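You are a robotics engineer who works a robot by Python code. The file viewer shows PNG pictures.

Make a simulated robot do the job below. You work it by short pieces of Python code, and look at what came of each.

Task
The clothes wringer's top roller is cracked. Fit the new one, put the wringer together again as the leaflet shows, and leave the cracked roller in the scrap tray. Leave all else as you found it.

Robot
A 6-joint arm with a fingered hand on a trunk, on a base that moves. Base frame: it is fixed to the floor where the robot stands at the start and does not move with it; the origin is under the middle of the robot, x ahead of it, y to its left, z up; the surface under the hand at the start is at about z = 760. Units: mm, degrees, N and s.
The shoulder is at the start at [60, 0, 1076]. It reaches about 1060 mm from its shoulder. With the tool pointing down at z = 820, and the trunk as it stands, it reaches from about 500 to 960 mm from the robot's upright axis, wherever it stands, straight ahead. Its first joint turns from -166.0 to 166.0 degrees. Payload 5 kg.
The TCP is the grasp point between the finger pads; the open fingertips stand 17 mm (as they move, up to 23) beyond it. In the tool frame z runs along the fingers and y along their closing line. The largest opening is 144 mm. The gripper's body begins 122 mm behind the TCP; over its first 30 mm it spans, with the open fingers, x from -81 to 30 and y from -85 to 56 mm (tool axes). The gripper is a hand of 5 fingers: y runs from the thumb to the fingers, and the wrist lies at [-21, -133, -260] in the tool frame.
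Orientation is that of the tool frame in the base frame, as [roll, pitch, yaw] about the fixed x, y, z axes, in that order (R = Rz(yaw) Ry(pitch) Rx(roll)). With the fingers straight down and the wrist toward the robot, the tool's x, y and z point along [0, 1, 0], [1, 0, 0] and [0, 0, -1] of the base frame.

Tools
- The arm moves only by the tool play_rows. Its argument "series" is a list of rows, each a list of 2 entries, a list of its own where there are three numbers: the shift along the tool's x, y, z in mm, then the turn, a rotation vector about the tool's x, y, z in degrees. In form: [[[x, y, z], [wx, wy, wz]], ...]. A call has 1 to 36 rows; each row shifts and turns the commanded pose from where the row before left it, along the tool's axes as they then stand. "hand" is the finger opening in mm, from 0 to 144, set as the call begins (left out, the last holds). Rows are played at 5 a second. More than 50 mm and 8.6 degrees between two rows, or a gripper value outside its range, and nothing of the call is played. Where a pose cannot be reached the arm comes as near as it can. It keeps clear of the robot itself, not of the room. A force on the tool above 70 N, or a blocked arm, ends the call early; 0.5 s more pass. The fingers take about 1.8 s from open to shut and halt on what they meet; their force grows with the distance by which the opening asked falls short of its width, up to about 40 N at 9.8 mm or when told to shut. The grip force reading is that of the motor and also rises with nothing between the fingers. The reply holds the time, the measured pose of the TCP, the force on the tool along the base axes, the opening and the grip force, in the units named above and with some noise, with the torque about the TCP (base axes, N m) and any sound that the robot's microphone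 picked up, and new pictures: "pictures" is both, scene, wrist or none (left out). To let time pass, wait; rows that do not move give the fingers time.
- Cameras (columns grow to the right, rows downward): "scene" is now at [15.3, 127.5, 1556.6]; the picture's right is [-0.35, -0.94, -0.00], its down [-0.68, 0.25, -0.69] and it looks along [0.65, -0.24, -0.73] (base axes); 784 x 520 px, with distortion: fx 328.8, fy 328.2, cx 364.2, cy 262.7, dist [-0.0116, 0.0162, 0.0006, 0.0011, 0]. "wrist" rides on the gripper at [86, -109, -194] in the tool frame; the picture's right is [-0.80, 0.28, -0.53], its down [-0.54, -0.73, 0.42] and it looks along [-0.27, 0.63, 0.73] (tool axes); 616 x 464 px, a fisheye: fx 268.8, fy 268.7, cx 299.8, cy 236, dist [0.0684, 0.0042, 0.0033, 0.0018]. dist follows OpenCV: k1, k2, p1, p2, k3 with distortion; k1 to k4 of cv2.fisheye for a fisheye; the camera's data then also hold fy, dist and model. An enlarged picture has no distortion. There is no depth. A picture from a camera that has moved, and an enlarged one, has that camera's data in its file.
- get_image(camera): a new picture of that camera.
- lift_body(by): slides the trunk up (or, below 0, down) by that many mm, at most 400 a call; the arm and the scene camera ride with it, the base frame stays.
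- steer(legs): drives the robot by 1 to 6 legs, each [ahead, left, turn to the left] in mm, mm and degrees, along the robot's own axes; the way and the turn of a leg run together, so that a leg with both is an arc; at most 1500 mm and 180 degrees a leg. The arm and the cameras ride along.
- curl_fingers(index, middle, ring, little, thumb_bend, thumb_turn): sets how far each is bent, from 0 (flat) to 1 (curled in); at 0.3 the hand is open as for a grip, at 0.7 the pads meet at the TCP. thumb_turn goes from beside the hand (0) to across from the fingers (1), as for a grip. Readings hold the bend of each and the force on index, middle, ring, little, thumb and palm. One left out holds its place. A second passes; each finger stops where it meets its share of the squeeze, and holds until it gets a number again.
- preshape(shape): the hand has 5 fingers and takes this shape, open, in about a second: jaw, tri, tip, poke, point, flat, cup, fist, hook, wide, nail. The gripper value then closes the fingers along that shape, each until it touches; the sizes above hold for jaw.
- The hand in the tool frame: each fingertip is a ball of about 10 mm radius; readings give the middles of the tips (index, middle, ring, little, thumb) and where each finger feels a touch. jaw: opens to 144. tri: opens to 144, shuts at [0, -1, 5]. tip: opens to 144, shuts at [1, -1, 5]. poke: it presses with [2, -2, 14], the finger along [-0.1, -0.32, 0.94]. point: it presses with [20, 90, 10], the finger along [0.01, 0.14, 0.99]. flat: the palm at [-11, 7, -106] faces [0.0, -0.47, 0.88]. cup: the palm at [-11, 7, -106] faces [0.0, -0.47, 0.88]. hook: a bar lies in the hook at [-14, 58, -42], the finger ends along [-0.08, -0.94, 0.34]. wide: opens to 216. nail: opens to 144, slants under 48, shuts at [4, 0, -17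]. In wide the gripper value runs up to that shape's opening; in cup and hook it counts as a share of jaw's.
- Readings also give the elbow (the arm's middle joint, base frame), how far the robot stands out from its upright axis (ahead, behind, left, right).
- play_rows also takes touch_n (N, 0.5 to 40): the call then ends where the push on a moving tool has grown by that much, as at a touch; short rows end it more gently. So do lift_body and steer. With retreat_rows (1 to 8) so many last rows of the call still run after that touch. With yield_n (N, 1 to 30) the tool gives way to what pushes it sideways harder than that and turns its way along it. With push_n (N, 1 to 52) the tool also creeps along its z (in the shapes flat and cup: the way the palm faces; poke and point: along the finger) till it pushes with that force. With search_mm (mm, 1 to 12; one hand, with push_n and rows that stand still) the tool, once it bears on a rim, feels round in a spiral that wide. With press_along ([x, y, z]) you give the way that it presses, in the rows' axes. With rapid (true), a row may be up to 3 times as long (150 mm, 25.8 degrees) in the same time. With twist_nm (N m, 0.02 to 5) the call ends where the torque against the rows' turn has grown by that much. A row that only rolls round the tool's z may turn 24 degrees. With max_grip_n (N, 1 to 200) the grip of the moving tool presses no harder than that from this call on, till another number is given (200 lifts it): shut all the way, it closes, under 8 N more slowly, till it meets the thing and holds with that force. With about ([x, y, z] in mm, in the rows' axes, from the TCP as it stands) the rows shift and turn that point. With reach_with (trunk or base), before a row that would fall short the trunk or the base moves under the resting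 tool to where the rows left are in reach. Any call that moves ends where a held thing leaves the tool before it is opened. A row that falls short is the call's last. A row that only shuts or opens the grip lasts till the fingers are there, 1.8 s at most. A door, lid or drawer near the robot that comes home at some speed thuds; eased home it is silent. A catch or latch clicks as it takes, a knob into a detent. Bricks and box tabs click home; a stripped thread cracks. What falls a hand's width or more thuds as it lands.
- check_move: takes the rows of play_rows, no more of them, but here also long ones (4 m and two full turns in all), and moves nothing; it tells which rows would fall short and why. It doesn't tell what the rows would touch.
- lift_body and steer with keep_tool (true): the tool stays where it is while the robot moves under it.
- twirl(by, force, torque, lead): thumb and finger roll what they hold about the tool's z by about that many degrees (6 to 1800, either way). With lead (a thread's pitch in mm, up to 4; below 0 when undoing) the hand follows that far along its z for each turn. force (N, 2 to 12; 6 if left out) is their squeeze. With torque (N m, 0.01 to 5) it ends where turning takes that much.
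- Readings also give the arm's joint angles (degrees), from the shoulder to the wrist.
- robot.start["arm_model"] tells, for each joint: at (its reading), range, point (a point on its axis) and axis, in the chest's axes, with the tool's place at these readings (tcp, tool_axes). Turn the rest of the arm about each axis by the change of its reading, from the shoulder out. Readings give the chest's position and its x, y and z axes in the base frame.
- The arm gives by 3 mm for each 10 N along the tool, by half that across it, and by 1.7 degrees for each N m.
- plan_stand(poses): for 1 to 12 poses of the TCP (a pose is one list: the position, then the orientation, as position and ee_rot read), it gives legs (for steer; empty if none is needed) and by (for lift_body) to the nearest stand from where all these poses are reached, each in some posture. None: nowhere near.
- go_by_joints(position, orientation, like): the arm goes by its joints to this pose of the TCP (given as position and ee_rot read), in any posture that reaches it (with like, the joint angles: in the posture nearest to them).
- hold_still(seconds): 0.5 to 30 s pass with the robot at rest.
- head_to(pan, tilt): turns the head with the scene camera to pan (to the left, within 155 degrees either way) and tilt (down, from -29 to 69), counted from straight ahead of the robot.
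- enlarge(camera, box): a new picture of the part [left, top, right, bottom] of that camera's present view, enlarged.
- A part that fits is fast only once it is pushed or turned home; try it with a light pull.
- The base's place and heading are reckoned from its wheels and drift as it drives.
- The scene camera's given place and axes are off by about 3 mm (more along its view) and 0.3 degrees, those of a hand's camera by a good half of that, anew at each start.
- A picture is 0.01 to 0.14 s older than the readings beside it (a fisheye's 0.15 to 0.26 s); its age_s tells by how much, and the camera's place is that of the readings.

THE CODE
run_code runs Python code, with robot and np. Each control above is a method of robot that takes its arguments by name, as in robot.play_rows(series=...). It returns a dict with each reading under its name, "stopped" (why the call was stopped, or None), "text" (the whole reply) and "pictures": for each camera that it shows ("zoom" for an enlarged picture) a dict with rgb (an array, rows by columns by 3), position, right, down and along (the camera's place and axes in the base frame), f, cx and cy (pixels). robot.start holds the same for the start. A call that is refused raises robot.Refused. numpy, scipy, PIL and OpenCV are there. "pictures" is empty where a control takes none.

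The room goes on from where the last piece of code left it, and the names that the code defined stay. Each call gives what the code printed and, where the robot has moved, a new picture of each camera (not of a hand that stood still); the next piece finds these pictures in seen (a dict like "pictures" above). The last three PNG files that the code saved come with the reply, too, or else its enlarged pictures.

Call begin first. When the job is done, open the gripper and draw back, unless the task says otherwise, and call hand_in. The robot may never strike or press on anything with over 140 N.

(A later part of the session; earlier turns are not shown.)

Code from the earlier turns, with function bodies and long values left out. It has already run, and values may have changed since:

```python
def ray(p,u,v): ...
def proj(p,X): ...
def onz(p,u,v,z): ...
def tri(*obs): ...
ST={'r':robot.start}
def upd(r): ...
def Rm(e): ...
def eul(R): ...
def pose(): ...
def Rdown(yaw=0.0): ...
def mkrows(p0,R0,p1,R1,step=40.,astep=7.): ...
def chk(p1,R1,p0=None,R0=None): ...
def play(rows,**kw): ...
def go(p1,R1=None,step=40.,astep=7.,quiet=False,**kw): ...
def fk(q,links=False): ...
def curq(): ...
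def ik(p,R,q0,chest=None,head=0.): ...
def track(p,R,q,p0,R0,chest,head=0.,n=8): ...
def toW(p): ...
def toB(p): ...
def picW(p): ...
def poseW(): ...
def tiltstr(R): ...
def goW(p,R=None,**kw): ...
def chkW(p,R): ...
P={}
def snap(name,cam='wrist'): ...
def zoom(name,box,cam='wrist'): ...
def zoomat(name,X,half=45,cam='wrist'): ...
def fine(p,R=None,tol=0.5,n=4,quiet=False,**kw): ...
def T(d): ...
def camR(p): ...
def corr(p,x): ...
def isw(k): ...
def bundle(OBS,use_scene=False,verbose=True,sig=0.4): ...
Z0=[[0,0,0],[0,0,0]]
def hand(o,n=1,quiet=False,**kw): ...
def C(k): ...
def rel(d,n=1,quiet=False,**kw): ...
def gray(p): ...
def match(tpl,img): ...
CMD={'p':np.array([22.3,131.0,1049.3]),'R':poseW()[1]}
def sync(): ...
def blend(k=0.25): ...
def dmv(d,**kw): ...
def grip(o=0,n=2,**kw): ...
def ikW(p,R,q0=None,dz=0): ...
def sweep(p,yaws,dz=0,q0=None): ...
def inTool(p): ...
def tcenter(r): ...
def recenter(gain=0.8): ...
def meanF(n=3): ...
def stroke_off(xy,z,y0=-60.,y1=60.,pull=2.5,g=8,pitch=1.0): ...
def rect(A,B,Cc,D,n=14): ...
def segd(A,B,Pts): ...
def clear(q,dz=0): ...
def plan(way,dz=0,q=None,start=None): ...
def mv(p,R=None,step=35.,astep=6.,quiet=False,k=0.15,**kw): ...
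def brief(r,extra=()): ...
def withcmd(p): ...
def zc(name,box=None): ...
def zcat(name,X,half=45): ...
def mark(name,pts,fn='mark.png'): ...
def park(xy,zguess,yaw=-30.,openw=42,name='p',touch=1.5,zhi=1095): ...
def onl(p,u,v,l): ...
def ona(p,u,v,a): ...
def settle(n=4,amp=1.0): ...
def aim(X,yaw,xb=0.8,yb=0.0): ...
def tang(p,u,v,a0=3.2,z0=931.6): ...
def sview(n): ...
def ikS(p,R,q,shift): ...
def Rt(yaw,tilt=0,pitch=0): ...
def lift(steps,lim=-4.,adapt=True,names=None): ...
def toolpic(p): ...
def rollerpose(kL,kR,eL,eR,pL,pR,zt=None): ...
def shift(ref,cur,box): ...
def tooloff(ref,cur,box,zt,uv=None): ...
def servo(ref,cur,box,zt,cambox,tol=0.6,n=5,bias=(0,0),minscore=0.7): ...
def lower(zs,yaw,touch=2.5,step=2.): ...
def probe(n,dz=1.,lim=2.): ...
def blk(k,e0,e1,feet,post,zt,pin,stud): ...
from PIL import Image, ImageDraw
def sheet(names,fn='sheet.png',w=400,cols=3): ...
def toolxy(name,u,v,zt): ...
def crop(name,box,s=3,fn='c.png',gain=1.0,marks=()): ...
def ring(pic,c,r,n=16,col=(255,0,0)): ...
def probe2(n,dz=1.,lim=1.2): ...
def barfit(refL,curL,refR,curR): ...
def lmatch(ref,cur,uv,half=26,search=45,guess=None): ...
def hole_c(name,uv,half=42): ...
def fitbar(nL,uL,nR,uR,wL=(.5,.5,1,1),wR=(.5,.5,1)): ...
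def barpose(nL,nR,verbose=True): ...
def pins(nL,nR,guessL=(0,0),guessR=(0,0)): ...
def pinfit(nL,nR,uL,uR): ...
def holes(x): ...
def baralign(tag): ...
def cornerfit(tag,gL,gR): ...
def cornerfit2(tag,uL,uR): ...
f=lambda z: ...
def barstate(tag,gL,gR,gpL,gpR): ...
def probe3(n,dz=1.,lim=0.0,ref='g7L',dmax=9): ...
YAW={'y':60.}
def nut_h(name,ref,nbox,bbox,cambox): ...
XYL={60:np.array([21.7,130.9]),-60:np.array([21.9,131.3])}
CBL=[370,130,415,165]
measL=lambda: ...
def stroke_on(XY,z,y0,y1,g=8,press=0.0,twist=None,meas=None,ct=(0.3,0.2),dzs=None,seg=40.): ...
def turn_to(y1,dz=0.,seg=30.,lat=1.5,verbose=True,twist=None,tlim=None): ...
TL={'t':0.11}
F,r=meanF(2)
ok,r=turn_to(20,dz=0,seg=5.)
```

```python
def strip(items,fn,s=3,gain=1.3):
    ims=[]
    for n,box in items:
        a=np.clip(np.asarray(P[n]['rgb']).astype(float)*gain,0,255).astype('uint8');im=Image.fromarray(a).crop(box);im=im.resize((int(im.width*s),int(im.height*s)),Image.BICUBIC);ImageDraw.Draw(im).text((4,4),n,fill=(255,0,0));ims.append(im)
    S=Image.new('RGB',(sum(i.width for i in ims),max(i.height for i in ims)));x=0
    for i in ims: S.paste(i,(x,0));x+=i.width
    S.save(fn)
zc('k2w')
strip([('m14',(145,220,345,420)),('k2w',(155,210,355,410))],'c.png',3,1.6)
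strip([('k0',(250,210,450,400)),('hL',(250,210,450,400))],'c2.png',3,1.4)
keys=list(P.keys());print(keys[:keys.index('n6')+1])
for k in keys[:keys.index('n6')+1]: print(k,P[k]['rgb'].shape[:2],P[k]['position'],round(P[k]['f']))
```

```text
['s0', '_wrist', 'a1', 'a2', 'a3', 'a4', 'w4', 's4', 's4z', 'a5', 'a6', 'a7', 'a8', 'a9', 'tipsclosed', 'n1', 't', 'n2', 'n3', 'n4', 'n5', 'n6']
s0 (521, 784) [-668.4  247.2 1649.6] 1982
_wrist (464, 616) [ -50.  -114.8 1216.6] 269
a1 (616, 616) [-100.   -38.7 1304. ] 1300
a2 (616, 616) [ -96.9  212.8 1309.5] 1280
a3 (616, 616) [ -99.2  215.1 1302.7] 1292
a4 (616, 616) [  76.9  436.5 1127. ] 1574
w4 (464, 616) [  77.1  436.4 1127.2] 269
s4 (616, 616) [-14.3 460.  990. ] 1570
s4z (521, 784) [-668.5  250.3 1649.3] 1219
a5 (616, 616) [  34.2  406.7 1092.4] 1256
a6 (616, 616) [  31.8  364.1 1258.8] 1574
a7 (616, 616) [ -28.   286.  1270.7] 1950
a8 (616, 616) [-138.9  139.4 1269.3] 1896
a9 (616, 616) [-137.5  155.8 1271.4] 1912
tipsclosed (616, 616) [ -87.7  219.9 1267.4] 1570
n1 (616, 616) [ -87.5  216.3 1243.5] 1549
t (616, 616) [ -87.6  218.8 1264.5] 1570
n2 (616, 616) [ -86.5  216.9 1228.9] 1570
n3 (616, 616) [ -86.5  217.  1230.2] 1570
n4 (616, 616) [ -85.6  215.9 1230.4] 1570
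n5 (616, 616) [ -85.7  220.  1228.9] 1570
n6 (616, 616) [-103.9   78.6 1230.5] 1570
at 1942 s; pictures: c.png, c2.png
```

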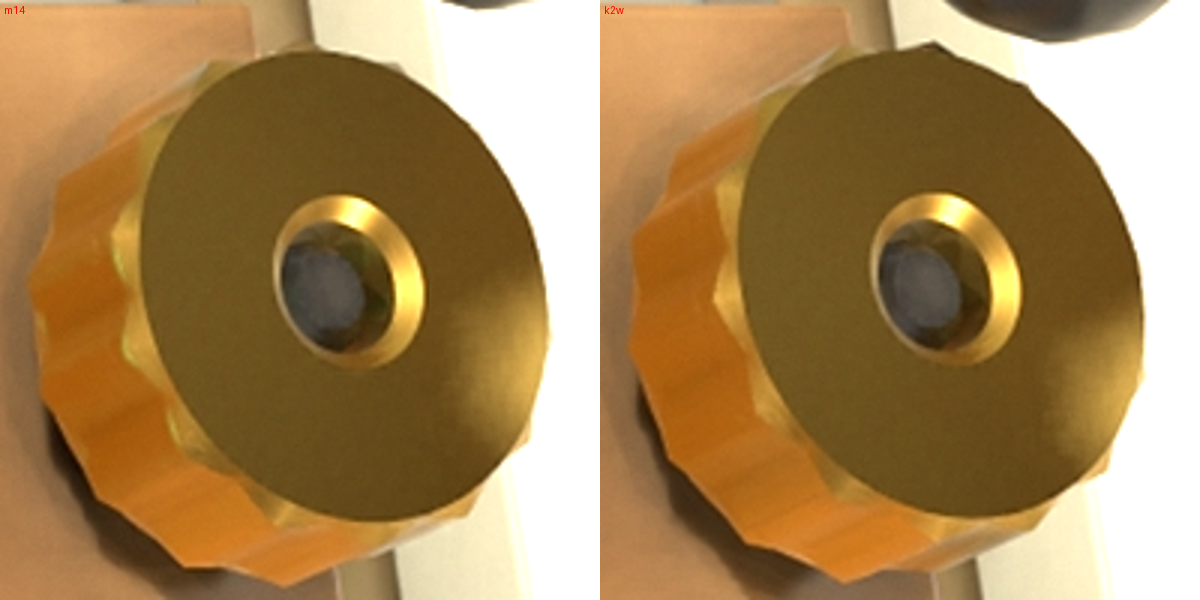

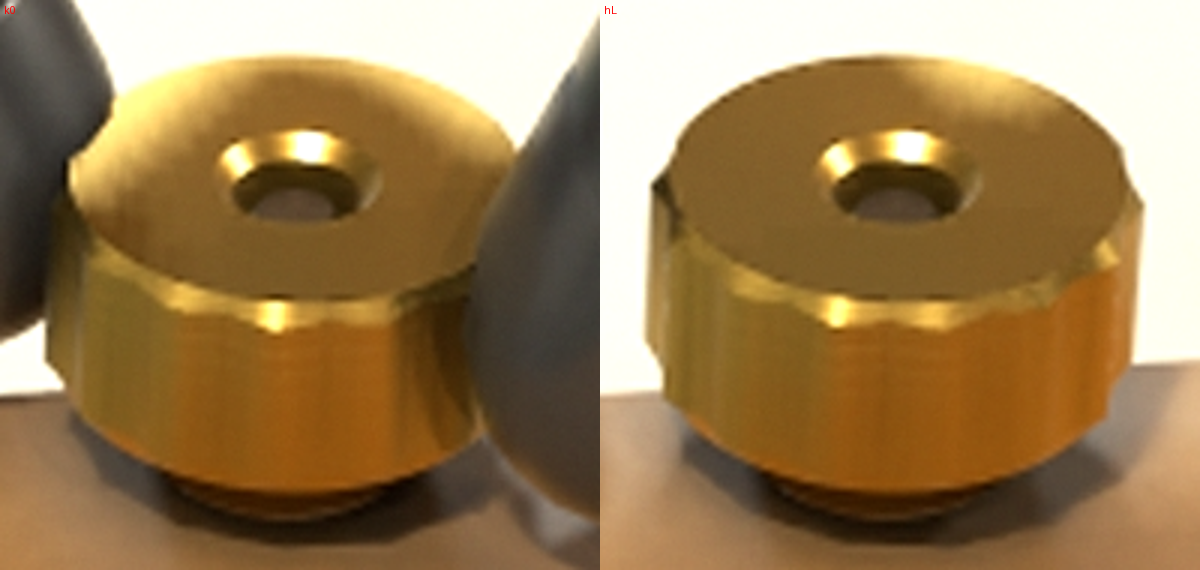

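```python
d,s=shift('m14','k2w',(225,275,300,350));o=toolxy('k2w',261+d[0],312+d[1],2.0);print(d,s,o,poseW()[0])
mv(CMD['p']+(CMD['R']@[o[0]-0.6,o[1],0])*[1,1,0]+[0,0,-1.0],60,k=0,quiet=True);F,r=meanF(2);print(F,r.get('touch'),poseW()[0])
r=grip(0,2,max_grip_n=8);r=grip(0,2,max_grip_n=22)
zoom('k3',CBL,'scene')
TL['t']=0.27
ok,r=turn_to(25,dz=0,seg=3.5)
hand(38,2,quiet=True);mv(CMD['p']+[0,0,1.5],60,astep=8.4,quiet=True,k=0);YAW['y']=60.;hand(38,1,quiet=True)
P['hLprev']=P['hL'];print(measL())
strip([('hLprev',(250,210,450,400)),('hL',(250,210,450,400))],'c2.png',3,1.4)
```

```text
[  8.9 -10.7] 0.991650402545929 [0.1 2.3 2. ] [  22.7  130.  1035.3]
[-0.2 -0.4  2.4] [None, None, None, None, [4.9, -33.9, 17.0]] [  23.6  131.5 1035.6]
t=1945 W=[  23.7  131.6 1035.8] yaw=60.1 z=(-0.001,-0.002) F=[0.3 0.4 2.9] T=[-0.11, 0.02, 0.02] open=20.3 ff=[7.8, 0.0, 0.0, 0.0, 11.0, 0.0] | mean force: [-0.47, -0.46, 3.29] | touch: [[-1.8, 13.3, 5.5], None, None, None, [2.8, -17.8, 10.8]]
   tips [1.6, 19.5, 5.4] [0.2, -21.2, 3.6]
t=1945 W=[  23.3  131.3 1035.5] yaw=60.2 z=(0.002,-0.001) F=[-0.9 -0.6  2.1] T=[-0.09, 0.11, 0.1] open=20.0 ff=[20.4, 0.1, 0.1, 0.0, 24.2, 0.0] | mean force: [-0.53, -0.47, 2.57] | touch: [[-0.8, 12.9, 4.6], None, None, None, [2.3, -14.9, 5.9]]
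   tips [1.6, 19.5, 5.4] [0.4, -20.5, 4.4]
  yaw 56 [  23.8  131.8 1033.5] F [-1.4 -0.4  0.3] Tz 0.12 0.16 open 19.5 20.9 25.7 [-1.1, 13.2, 5.7] [1.6, -14.4, 5.9] []
  yaw 53 [  23.8  132.  1033.6] F [-3.7  0.3  0.6] Tz 0.20 0.23 open 19.2 21.9 25.4 [-0.5, 13.1, 5.2] [0.5, -14.1, 5.5] []
  yaw 50 [  23.7  132.2 1033.6] F [-1.3 -1.6  3.2] Tz 0.29 0.27 open 19.4 22.3 28.5 [-0.9, 12.8, 4.7] [1.2, -14.6, 6.1] []
(array([ 0.3, 21.9]), 0.96, 0.99)
at 1953 s; pictures: scene, wrist, c2.png
```

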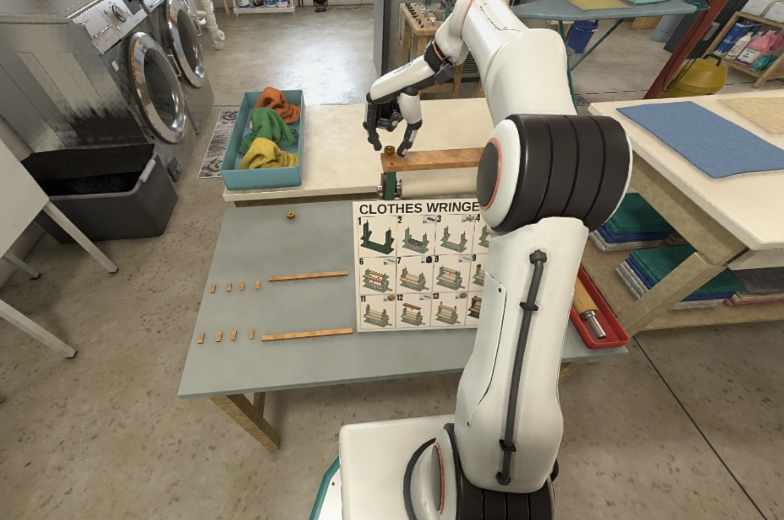

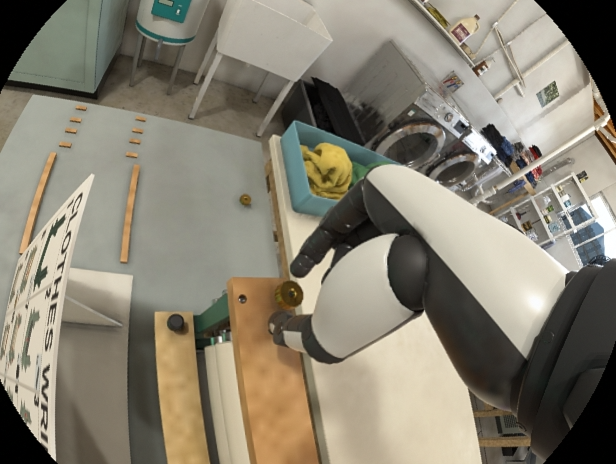

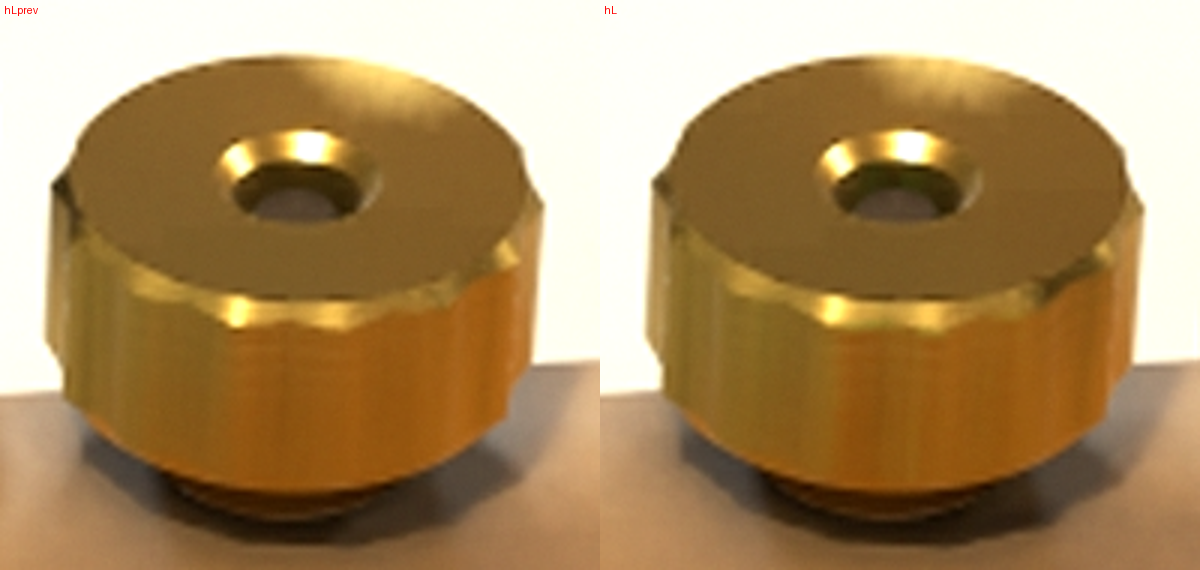

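```python
r=mv([*CMD['p'][:2],1060],60,step=8,quiet=True,k=0)
r=mv([23,131.5,1085],60,quiet=True);hand(44,1,quiet=True,max_grip_n=8)
r=mv([23,200,1085],20,quiet=True)
r=mv([80,370,1085],-30,quiet=True)
plan([((108.7,410.8,1000),-30),((108.7,410.8,778),-30)])
r=mv([108.7,410.8,1000],-30,quiet=True)
r=mv([108.7,410.8,850],-30,quiet=True)
r=mv([108.7,410.8,805],-30,step=15,quiet=True);settle()
zc('p1');print(shift('m1','p1',(85,275,250,445)));sheet(['p1','m1'],'s1.png',616,2)
```

```text
[ 108.7  410.8 1000. ] yaw=-30.0 [-30.1  53.3  27.5 -61.2  96.4  31.3] err 0.0 minJ6 96 {'leaf': (159, 'fore'), 'wr': (184, 'palm'), 'bin': (181, 'palm')}
[108.7 410.8 778. ] yaw=-30.0 [-30.2  54.2  57.3 -57.1  64.9  62.1] err 0.0 minJ6 65 {'leaf': (101, 'fore2'), 'wr': (179, 'palm'), 'bin': (76, 'palm')}
  settle [ 0.2 -0.2 -1. ] [-0.0, 0.07, 0.02]
(array([7.8, 4.8]), 0.8414661288261414)
at 1966 s; pictures: scene, wrist, s1.png
```

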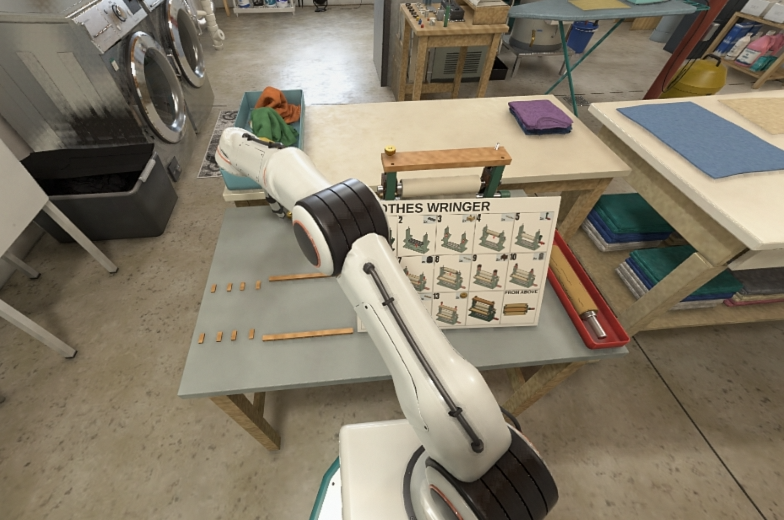

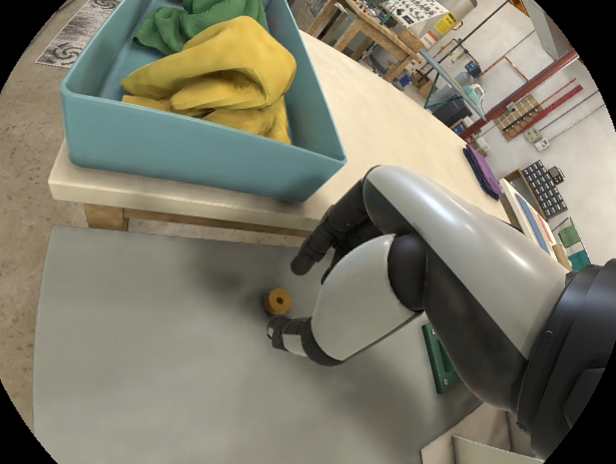

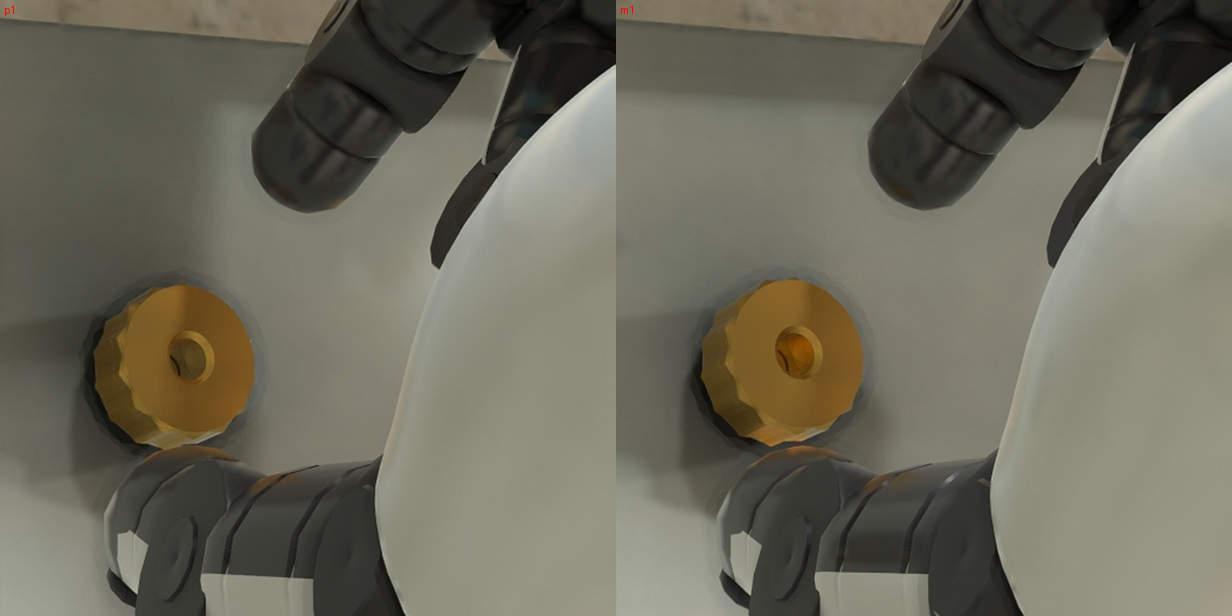

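```python
X=onz(P['p1'],191,357,777);xy=aim(X,-30,0.0,-0.5);print(X,xy)
r=mv([*xy,786],-30,step=8,quiet=True,k=0)
r=mv([*xy,776.5],-30,step=1.5,k=0,touch_n=1.5);F,r=meanF(3);print(F,CMD['p'],r.get('touch'))
dmv([0,0,0.3],k=0,quiet=True)
for i in range(4):
    hand(44,1,quiet=True);zc('p2');d,s=shift('m2b','p2',(190,240,335,400));o=toolxy('p2',269+d[0],316+d[1],1.5)-toolxy('p2',267,314,1.5);print(d,s,o)
    assert s>0.7
    if np.linalg.norm(o[:2])<0.6 or i==3: break
    mv(CMD['p']+(CMD['R']@[o[0],o[1],0])*[.7,.7,0],k=0,quiet=True)
assert abs(o[0])<1.0
r=grip(0,2,max_grip_n=5);r=grip(0,2,max_grip_n=8)
zc('p3')
lift([2,4,8],adapt=False)
zc('p4');r=upd(robot.play_rows(series=[Z0]*10));zc('p4b');print(shift('p4','p4b',(225,275,315,355)))
sheet(['p2','p3','p4b','m4'],'s1.png',616,2)
```

```text
[108.8 409.6 777. ] [109.3 409.3]
t=1969 W=[108.7 411.  778.5] yaw=-29.9 z=(0.004,-0.000) F=[0.  0.8 1.4] T=[-0.02, -0.0, -0.01] open=43.8 ff=[0.8, 0.1, 0.0, 0.1, 0.0, 0.1] STOP:stopped in row 7: the force on the tool changed by as much as was asked; the commanded pose now lies on the ro | touch: [[4.0, 34.2, 17.8], None, None, None, None]
[0.3 0.4 1.1] [109.3 409.3 778.5] [[4.1, 34.2, 18.5], None, None, None, None]
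[2.5 0.4] 0.7127191424369812 [-0.8  0.1 -0. ]
[-3.4 -1.2] 0.6816588044166565 [ 0.2 -0.2  0. ]
Traceback (most recent call last):
  File "code193", line 7, in <module>
    assert s>0.7
           ^^^^^
AssertionError
at 1972 s; pictures: scene, wrist, 2164_zoom.png, 2167_zoom.png
```

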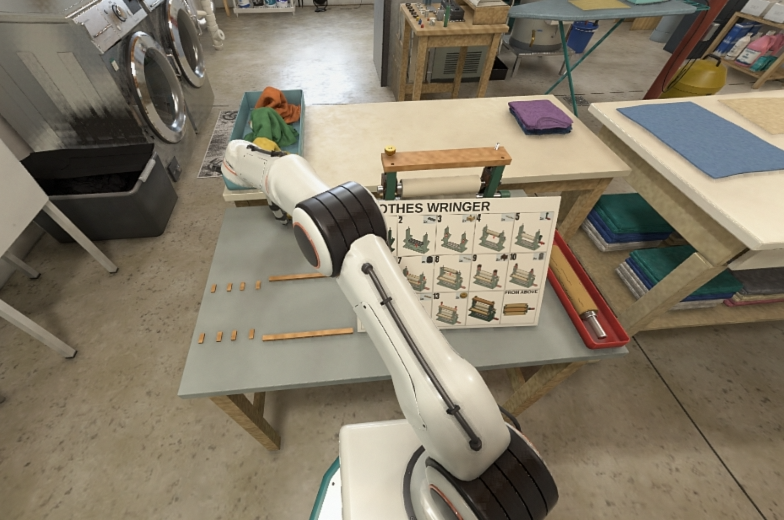

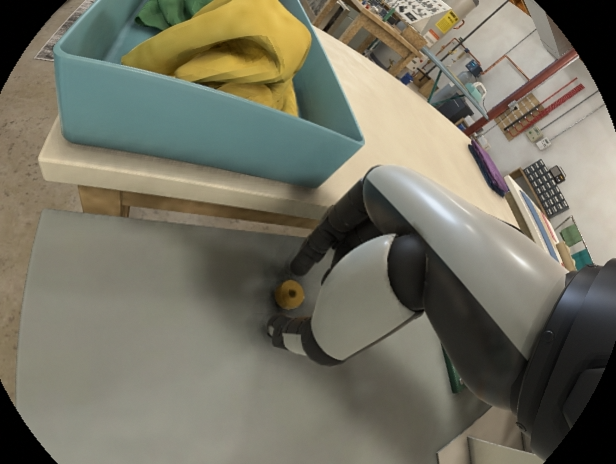

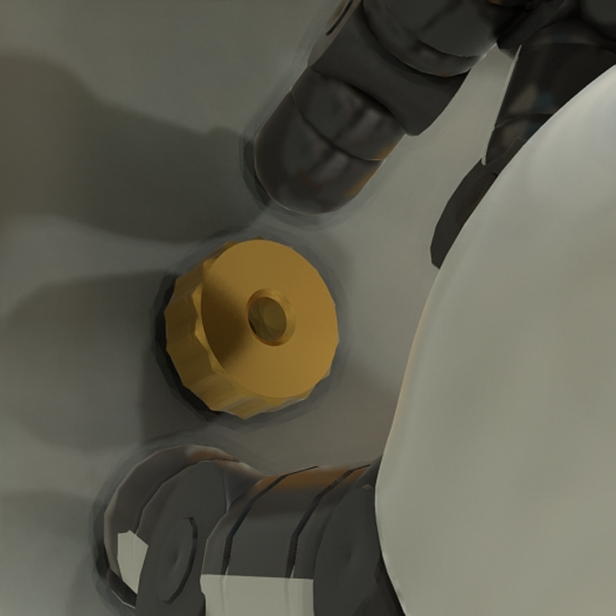

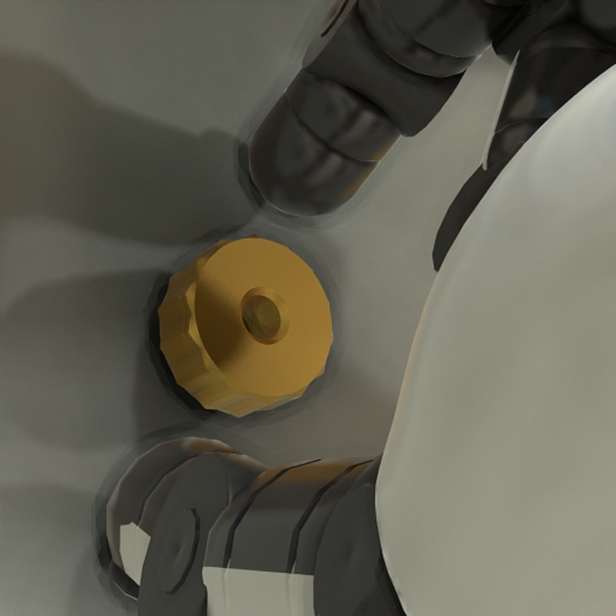

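```python
r=grip(0,2,max_grip_n=5);r=grip(0,2,max_grip_n=8)
zc('p3')
lift([2,4,8],adapt=False)
zc('p4');r=upd(robot.play_rows(series=[Z0]*10));zc('p4b');print(shift('p4','p4b',(225,275,315,355)))
sheet(['p3','p4','p4b','m4'],'s1.png',616,2)
```

```text
t=1974 W=[108.8 409.2 778.3] yaw=-29.9 z=(0.004,-0.000) F=[-0.2 -0.4  2. ] T=[-0.01, -0.03, -0.01] open=17.1 ff=[7.9, 0.0, 0.0, 0.0, 5.8, 0.1] | mean force: [0.08, -0.37, 1.46] | touch: [[1.2, 13.4, 9.2], None, None, None, [1.0, -13.9, 4.3]]
   tips [0.8, 18.0, 6.8] [1.2, -23.2, 3.4]
t=1975 W=[108.6 409.2 778.2] yaw=-29.9 z=(0.002,0.001) F=[-0.1 -0.1  1.8] T=[-0.02, -0.04, -0.05] open=16.4 ff=[10.0, 0.0, 0.0, 0.0, 8.4, 0.1] | mean force: [-0.07, -0.27, 1.43] | touch: [[1.6, 12.2, 7.7], None, None, None, [1.2, -14.2, 5.2]]
   tips [0.8, 18.0, 6.8] [1.2, -23.2, 3.4]
[109.  408.8 780.8] [108.  408.6 780.4] [ 0.3  0.  -0.5] [-0.04, 0.01, 0.0] 16.3 [8.1, 0.1, 0.0, 0.1, 8.2, 0.0] [[1.0, 10.6, 6.1], None, None, None, [0.7, -14.0, 5.3]]
[109.  408.8 784.8] [109.6 408.5 784.2] [ 0.   0.1 -0.4] [-0.03, -0.02, -0.01] 16.3 [8.2, 0.1, 0.0, 0.1, 8.2, 0.0] [[0.4, 9.7, 6.1], None, None, None, [1.0, -14.5, 5.3]]
[109.  408.8 792.8] [109.5 409.  793.5] [ 0.   0.1 -0.3] [-0.01, 0.03, 0.02] 16.3 [8.2, 0.0, 0.0, 0.0, 8.2, 0.0] [[1.4, 10.0, 6.0], None, None, None, [1.0, -13.5, 4.5]]
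(array([0., 0.]), 0.9981404542922974)
at 1981 s; pictures: scene, wrist, s1.png
```

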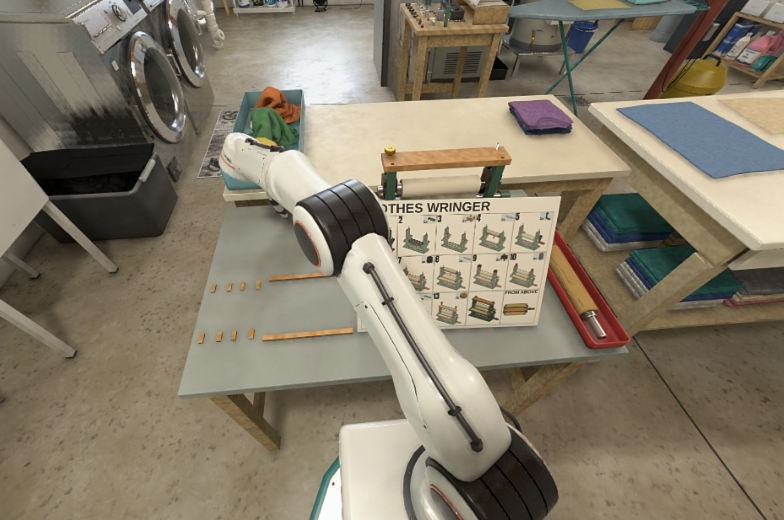

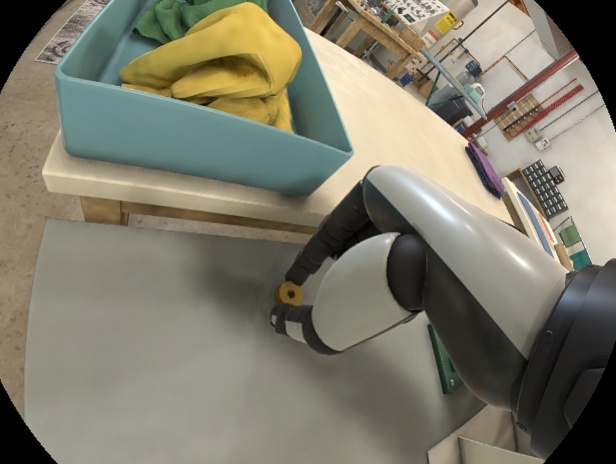

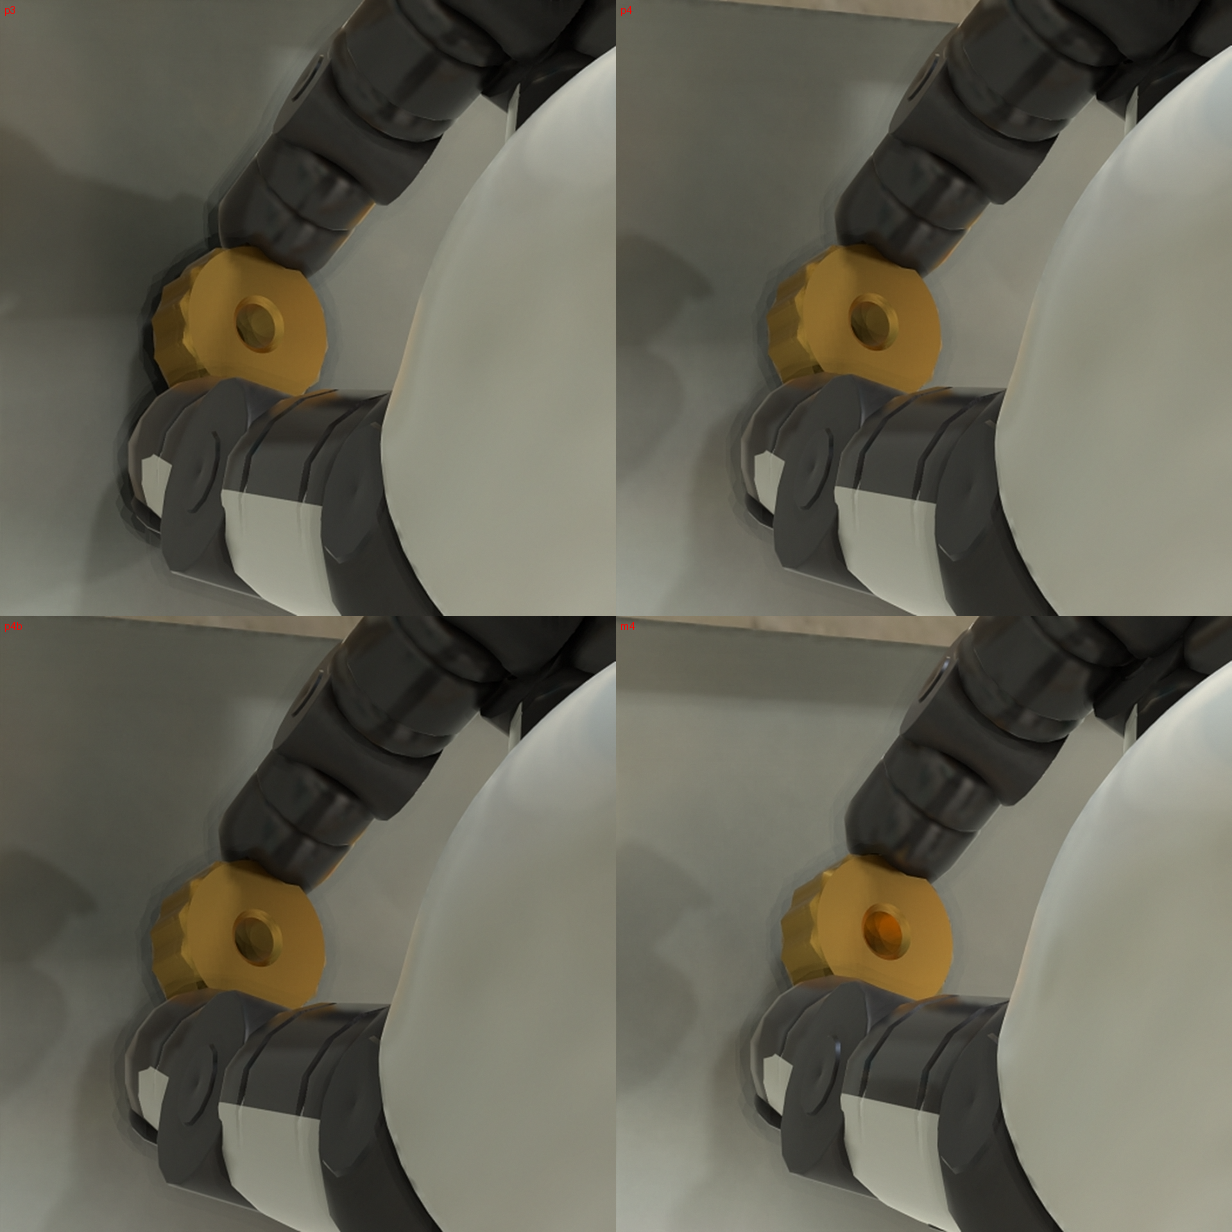

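```python
r=mv([109,409,860],-30,step=20,quiet=True)
r=mv([108,409,1000],-30,step=25,quiet=True)
r=mv([70,350,1088],-30,step=25,quiet=True)
plan([((23,150,1090),0),((25,-128,1085),35),((25,-128,1036),35),((25,-128,1036),-85)])
r=mv([23,150,1090],0,step=25,quiet=True)
r=mv([25,-128,1082],35,step=25);settle()
zc('p5');zc('p6',[215,265,315,365]);print(ST['r'].get('touch'))
sheet(['p5','p6'],'s1.png',616,2)
```

```text
[  23.  150. 1090.] yaw=0.0 [ -2.7  11.   79.7 -18.7  61.2 -12.7] err 0.0 minJ6 61 {'leaf': (138, 'thumb'), 'wr': (75, 'thumb'), 'bin': (302, 'palm')}
[  25. -128. 1085.] yaw=35.0 [ 30.5  37.2  42.7   2.1 101.  -95.3] err 0.0 minJ6 62 {'leaf': (140, 'thumb'), 'wr': (71, 'thumb'), 'bin': (421, 'palm')}
[  25. -128. 1036.] yaw=35.0 [ 30.5  34.6  53.8   7.   91.6 -96.1] err 0.0 minJ6 92 {'leaf': (130, 'thumb'), 'wr': (22, 'thumb'), 'bin': (560, 'palm')}
[  25. -128. 1036.] yaw=-85.0 [  9.3  31.   59.3 -65.9  97.6  49.1] err 0.0 minJ6 55 {'leaf': (121, 'thumb'), 'wr': (21, 'thumb'), 'bin': (508, 'cam')}
t=1990 W=[  28.2 -128.9 1082.7] yaw=34.9 z=(-0.004,-0.001) F=[-0.3  0.  -0.2] T=[-0.04, 0.02, 0.0] open=16.3 ff=[8.4, 0.0, 0.0, 0.0, 8.4, 0.1] | touch: [[1.1, 10.5, 5.6], None, None, None, [0.9, -13.4, 4.9]]
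  settle [ 1.5 -0.3  0. ] [0.2, 0.13, 0.1]
[[1.5, 10.8, 5.5], None, None, None, [0.5, -12.6, 5.1]]
at 1993 s; pictures: scene, wrist, s1.png
```

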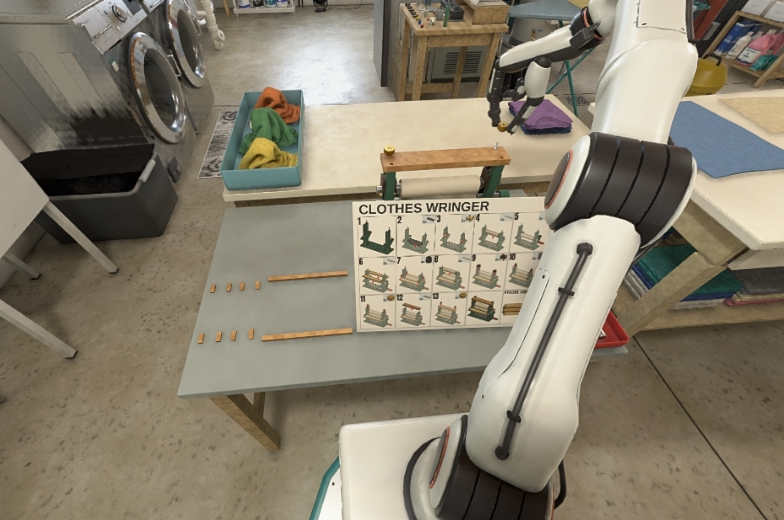

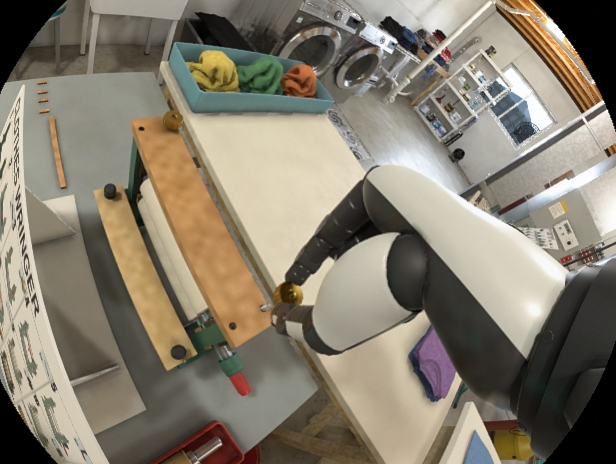

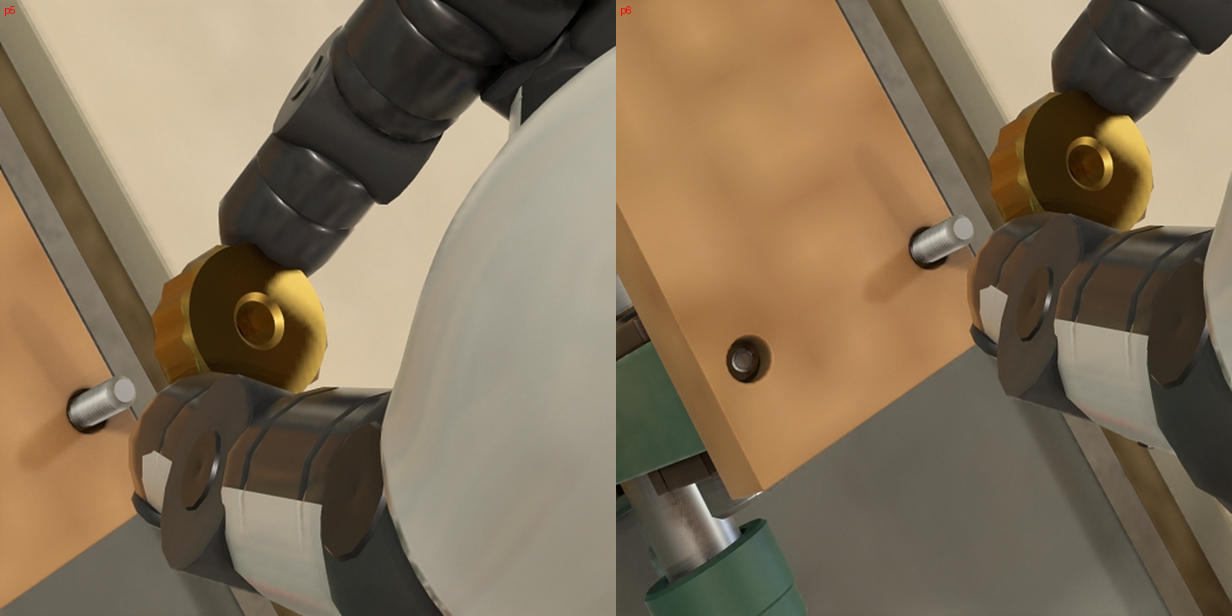

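```python
S=onz(P['p5'],124,389,1030.5);pin0=onz(P['p6'],127,360,1013);c0=onz(P['p6'],146,490,1017);print(S,onz(P['p6'],348,228,1030.5),'pin',pin0,c0)
nut=toolxy('p5',260,320,2.0);print('nut',nut)
xy=S[:2]-(Rdown(35)@[nut[0]+0.2,nut[1],0])[:2];print(xy)
r=mv([*xy,1066],35,step=6,quiet=True,k=0)
r=mv([*xy,1054],35,step=3,k=0,touch_n=2);hand(0,2,quiet=True)
CBR=[476,128,521,163]
zc('p7');zc('p8',[215,265,315,365]);zoom('sp8',CBR,'scene')
sheet(['p7','p8'],'s1.png',616,2);sheet(['sp8'],'s2.png',784,1)
```

```text
[  26.8 -128.3 1030.5] [  27.  -128.5 1030.5] pin [ -13.5 -129.1 1013. ] [ -21.8 -148.9 1017. ]
nut [ 0.6 -1.3  2. ]
[  28.3 -128.3]
t=1995 W=[  27.  -126.5 1053.1] yaw=35.0 z=(0.002,-0.000) F=[-0.3 -0.6 -0.5] T=[0.01, 0.04, -0.01] open=16.4 ff=[8.5, 0.0, 0.1, 0.0, 8.5, 0.0] | touch: [[1.3, 10.3, 6.3], None, None, None, [1.9, -13.3, 5.1]]
at 1996 s; pictures: scene, wrist, s1.png, s2.png
```

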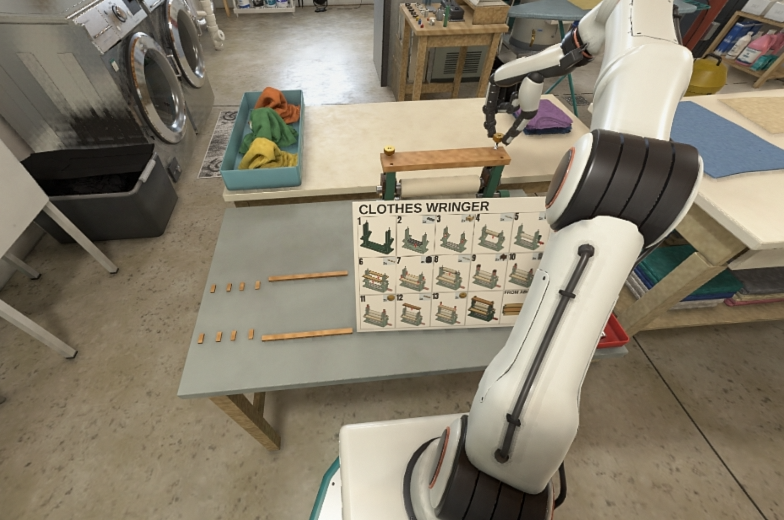

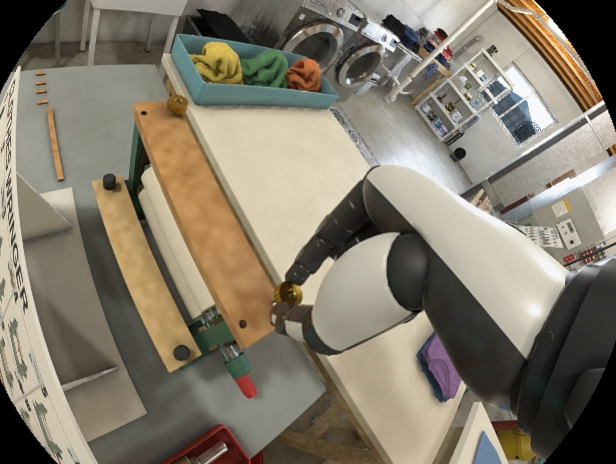

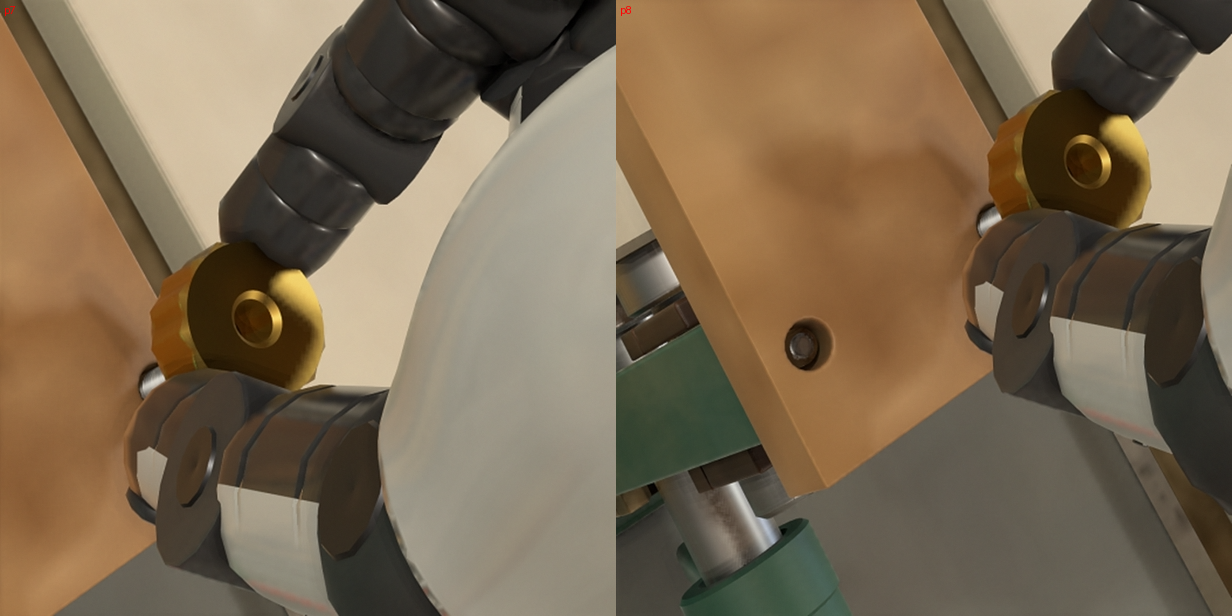

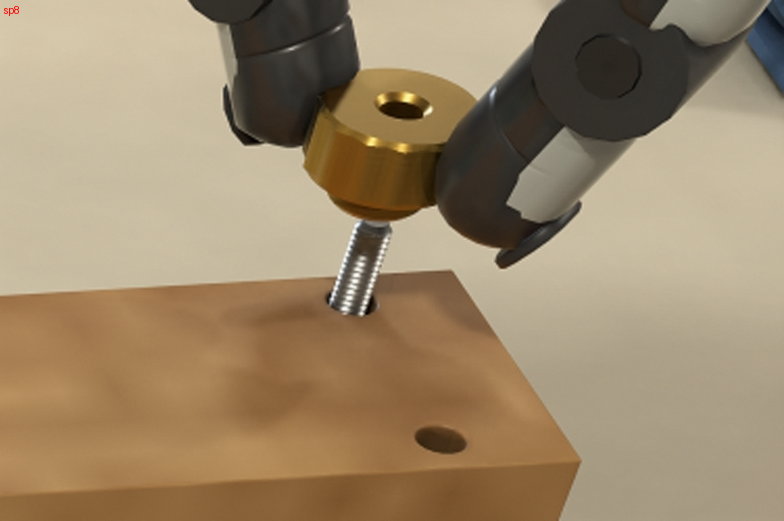

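```python
pin=onz(P['p8'],187,345,1013);c=onz(P['p8'],211,487,1017);e=((pin-pin0)+(c-c0))/2;print(pin-pin0,c-c0)
nut=toolxy('p7',258,318,2.0);print(nut)
tgt=S[:2]+e[:2]-(Rdown(35)@[nut[0],nut[1],0])[:2];print(tgt-CMD['p'][:2])
dmv([*np.clip(tgt-CMD['p'][:2],-1.5,1.5),0],k=0,quiet=True);hand(0,2,quiet=True)
zoom('sp8b',CBR,'scene')
ok=probe2(8,lim=0.8)
zc('p9');zoom('sp9',CBR,'scene')
sheet(['p9'],'s1.png',616,2);sheet(['sp8b','sp9'],'s2.png',784,1)
```

```text
[ 1.9 -2.1  0. ] [ 1.9 -2.2  0. ]
[ 1.1 -1.1  2. ]
[ 1.9 -2.4]
[  29.8 -129.8 1053. ] [  28.9 -128.3 1051.4] [ 0.3 -0.2 -0.6] 17.5 9.2 9.1 [ 1.3 -1.7  4.8]
[  29.8 -129.8 1052. ] [  29.3 -129.3 1051.5] [-0.1  0.1 -0.6] 17.5 9.1 9.1 [ 1.2 -1.7  4.7]
[  29.8 -129.8 1051. ] [  27.3 -127.  1051.2] [-0.   0.1 -0.6] 15.1 7.9 7.9 [ 1.2 -0.8  5.8]
[  29.8 -129.8 1050. ] [  28.6 -128.4 1049.8] [ 0.2 -0.2 -0.4] 15.1 8.2 8.3 [ 1.3 -0.8  5.4]
[  29.8 -129.8 1049. ] [  28.7 -128.8 1049.6] [ 0.5  0.  -0.6] 15.1 8.3 8.2 [ 0.9 -1.1  5.6]
[  29.8 -129.8 1048. ] [  28.1 -128.  1048.3] [-0.7 -0.5  0.2] 15.2 8.1 8.8 [ 0.6 -0.6  5.6]
[  29.8 -129.8 1047. ] [  27.9 -127.8 1047.9] [-0.6  0.2  1.6] 15.1 8.5 8.9 [ 0.4 -1.   5.6]
at 2006 s; pictures: scene, wrist, s1.png, s2.png
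```

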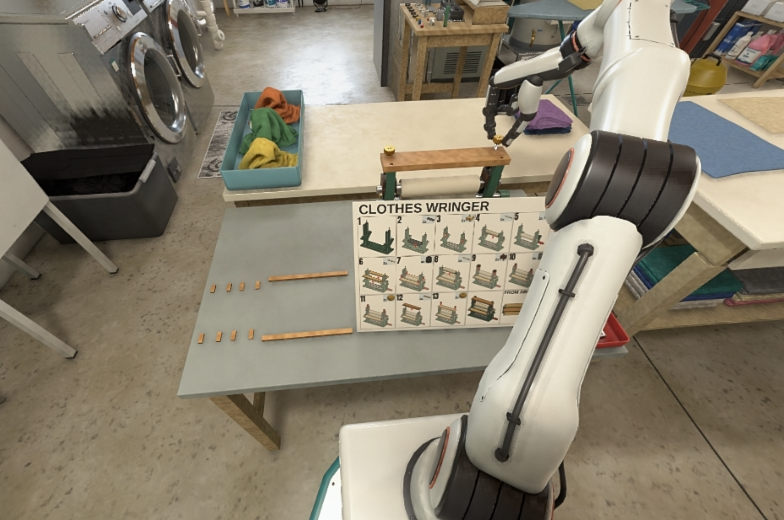

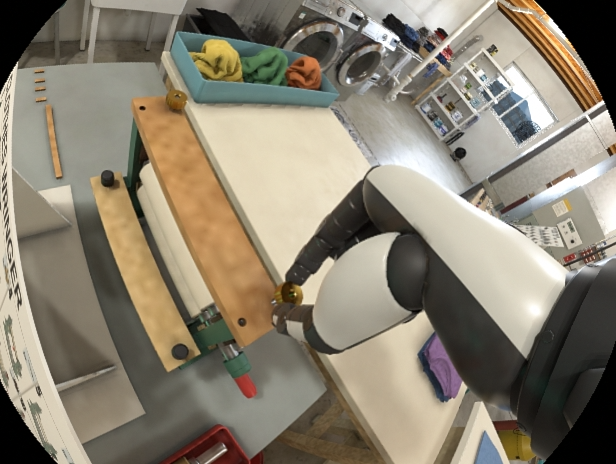

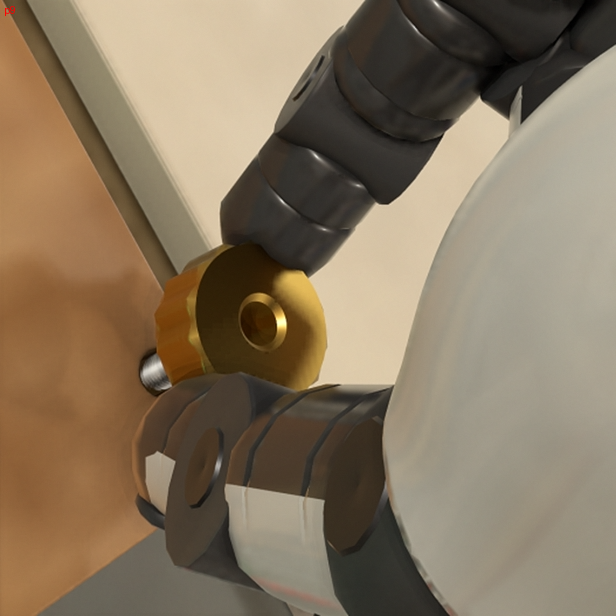

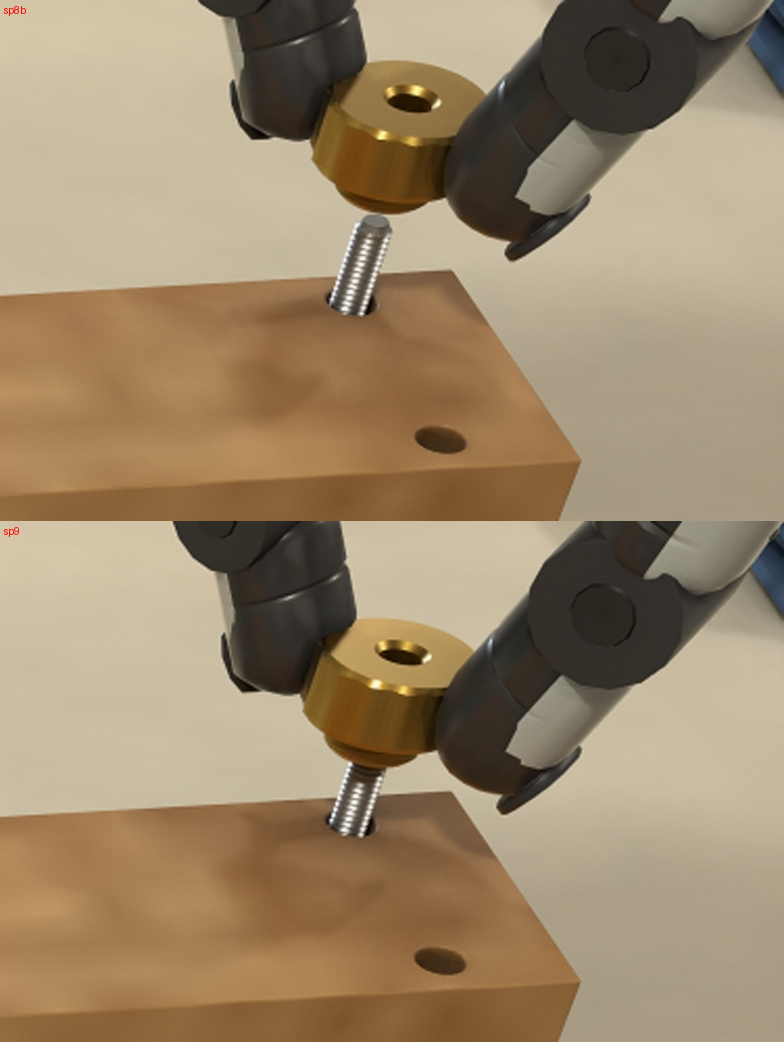

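```python
dmv(CMD['R']@[1.4,0,0],k=0,quiet=True);F,r=meanF(3);print(F,poseW()[0],r.get('touch'))
zc('p10');zoom('sp10',CBR,'scene')
strip([('p7',(135,225,345,405)),('p9',(135,225,345,405)),('p10',(135,225,345,405))],'c.png',2,1.3)
strip([('sp8b',(280,40,500,330)),('sp9',(280,40,500,330)),('sp10',(280,40,500,330))],'c2.png',2,1.1)
```

```text
[-1.1 -1.  -1. ] [  28.5 -126.7 1046.1] [[1.7, 10.2, 6.4], None, None, None, [1.7, -14.5, 5.2]]
at 2007 s; pictures: scene, wrist, c.png, c2.png
```

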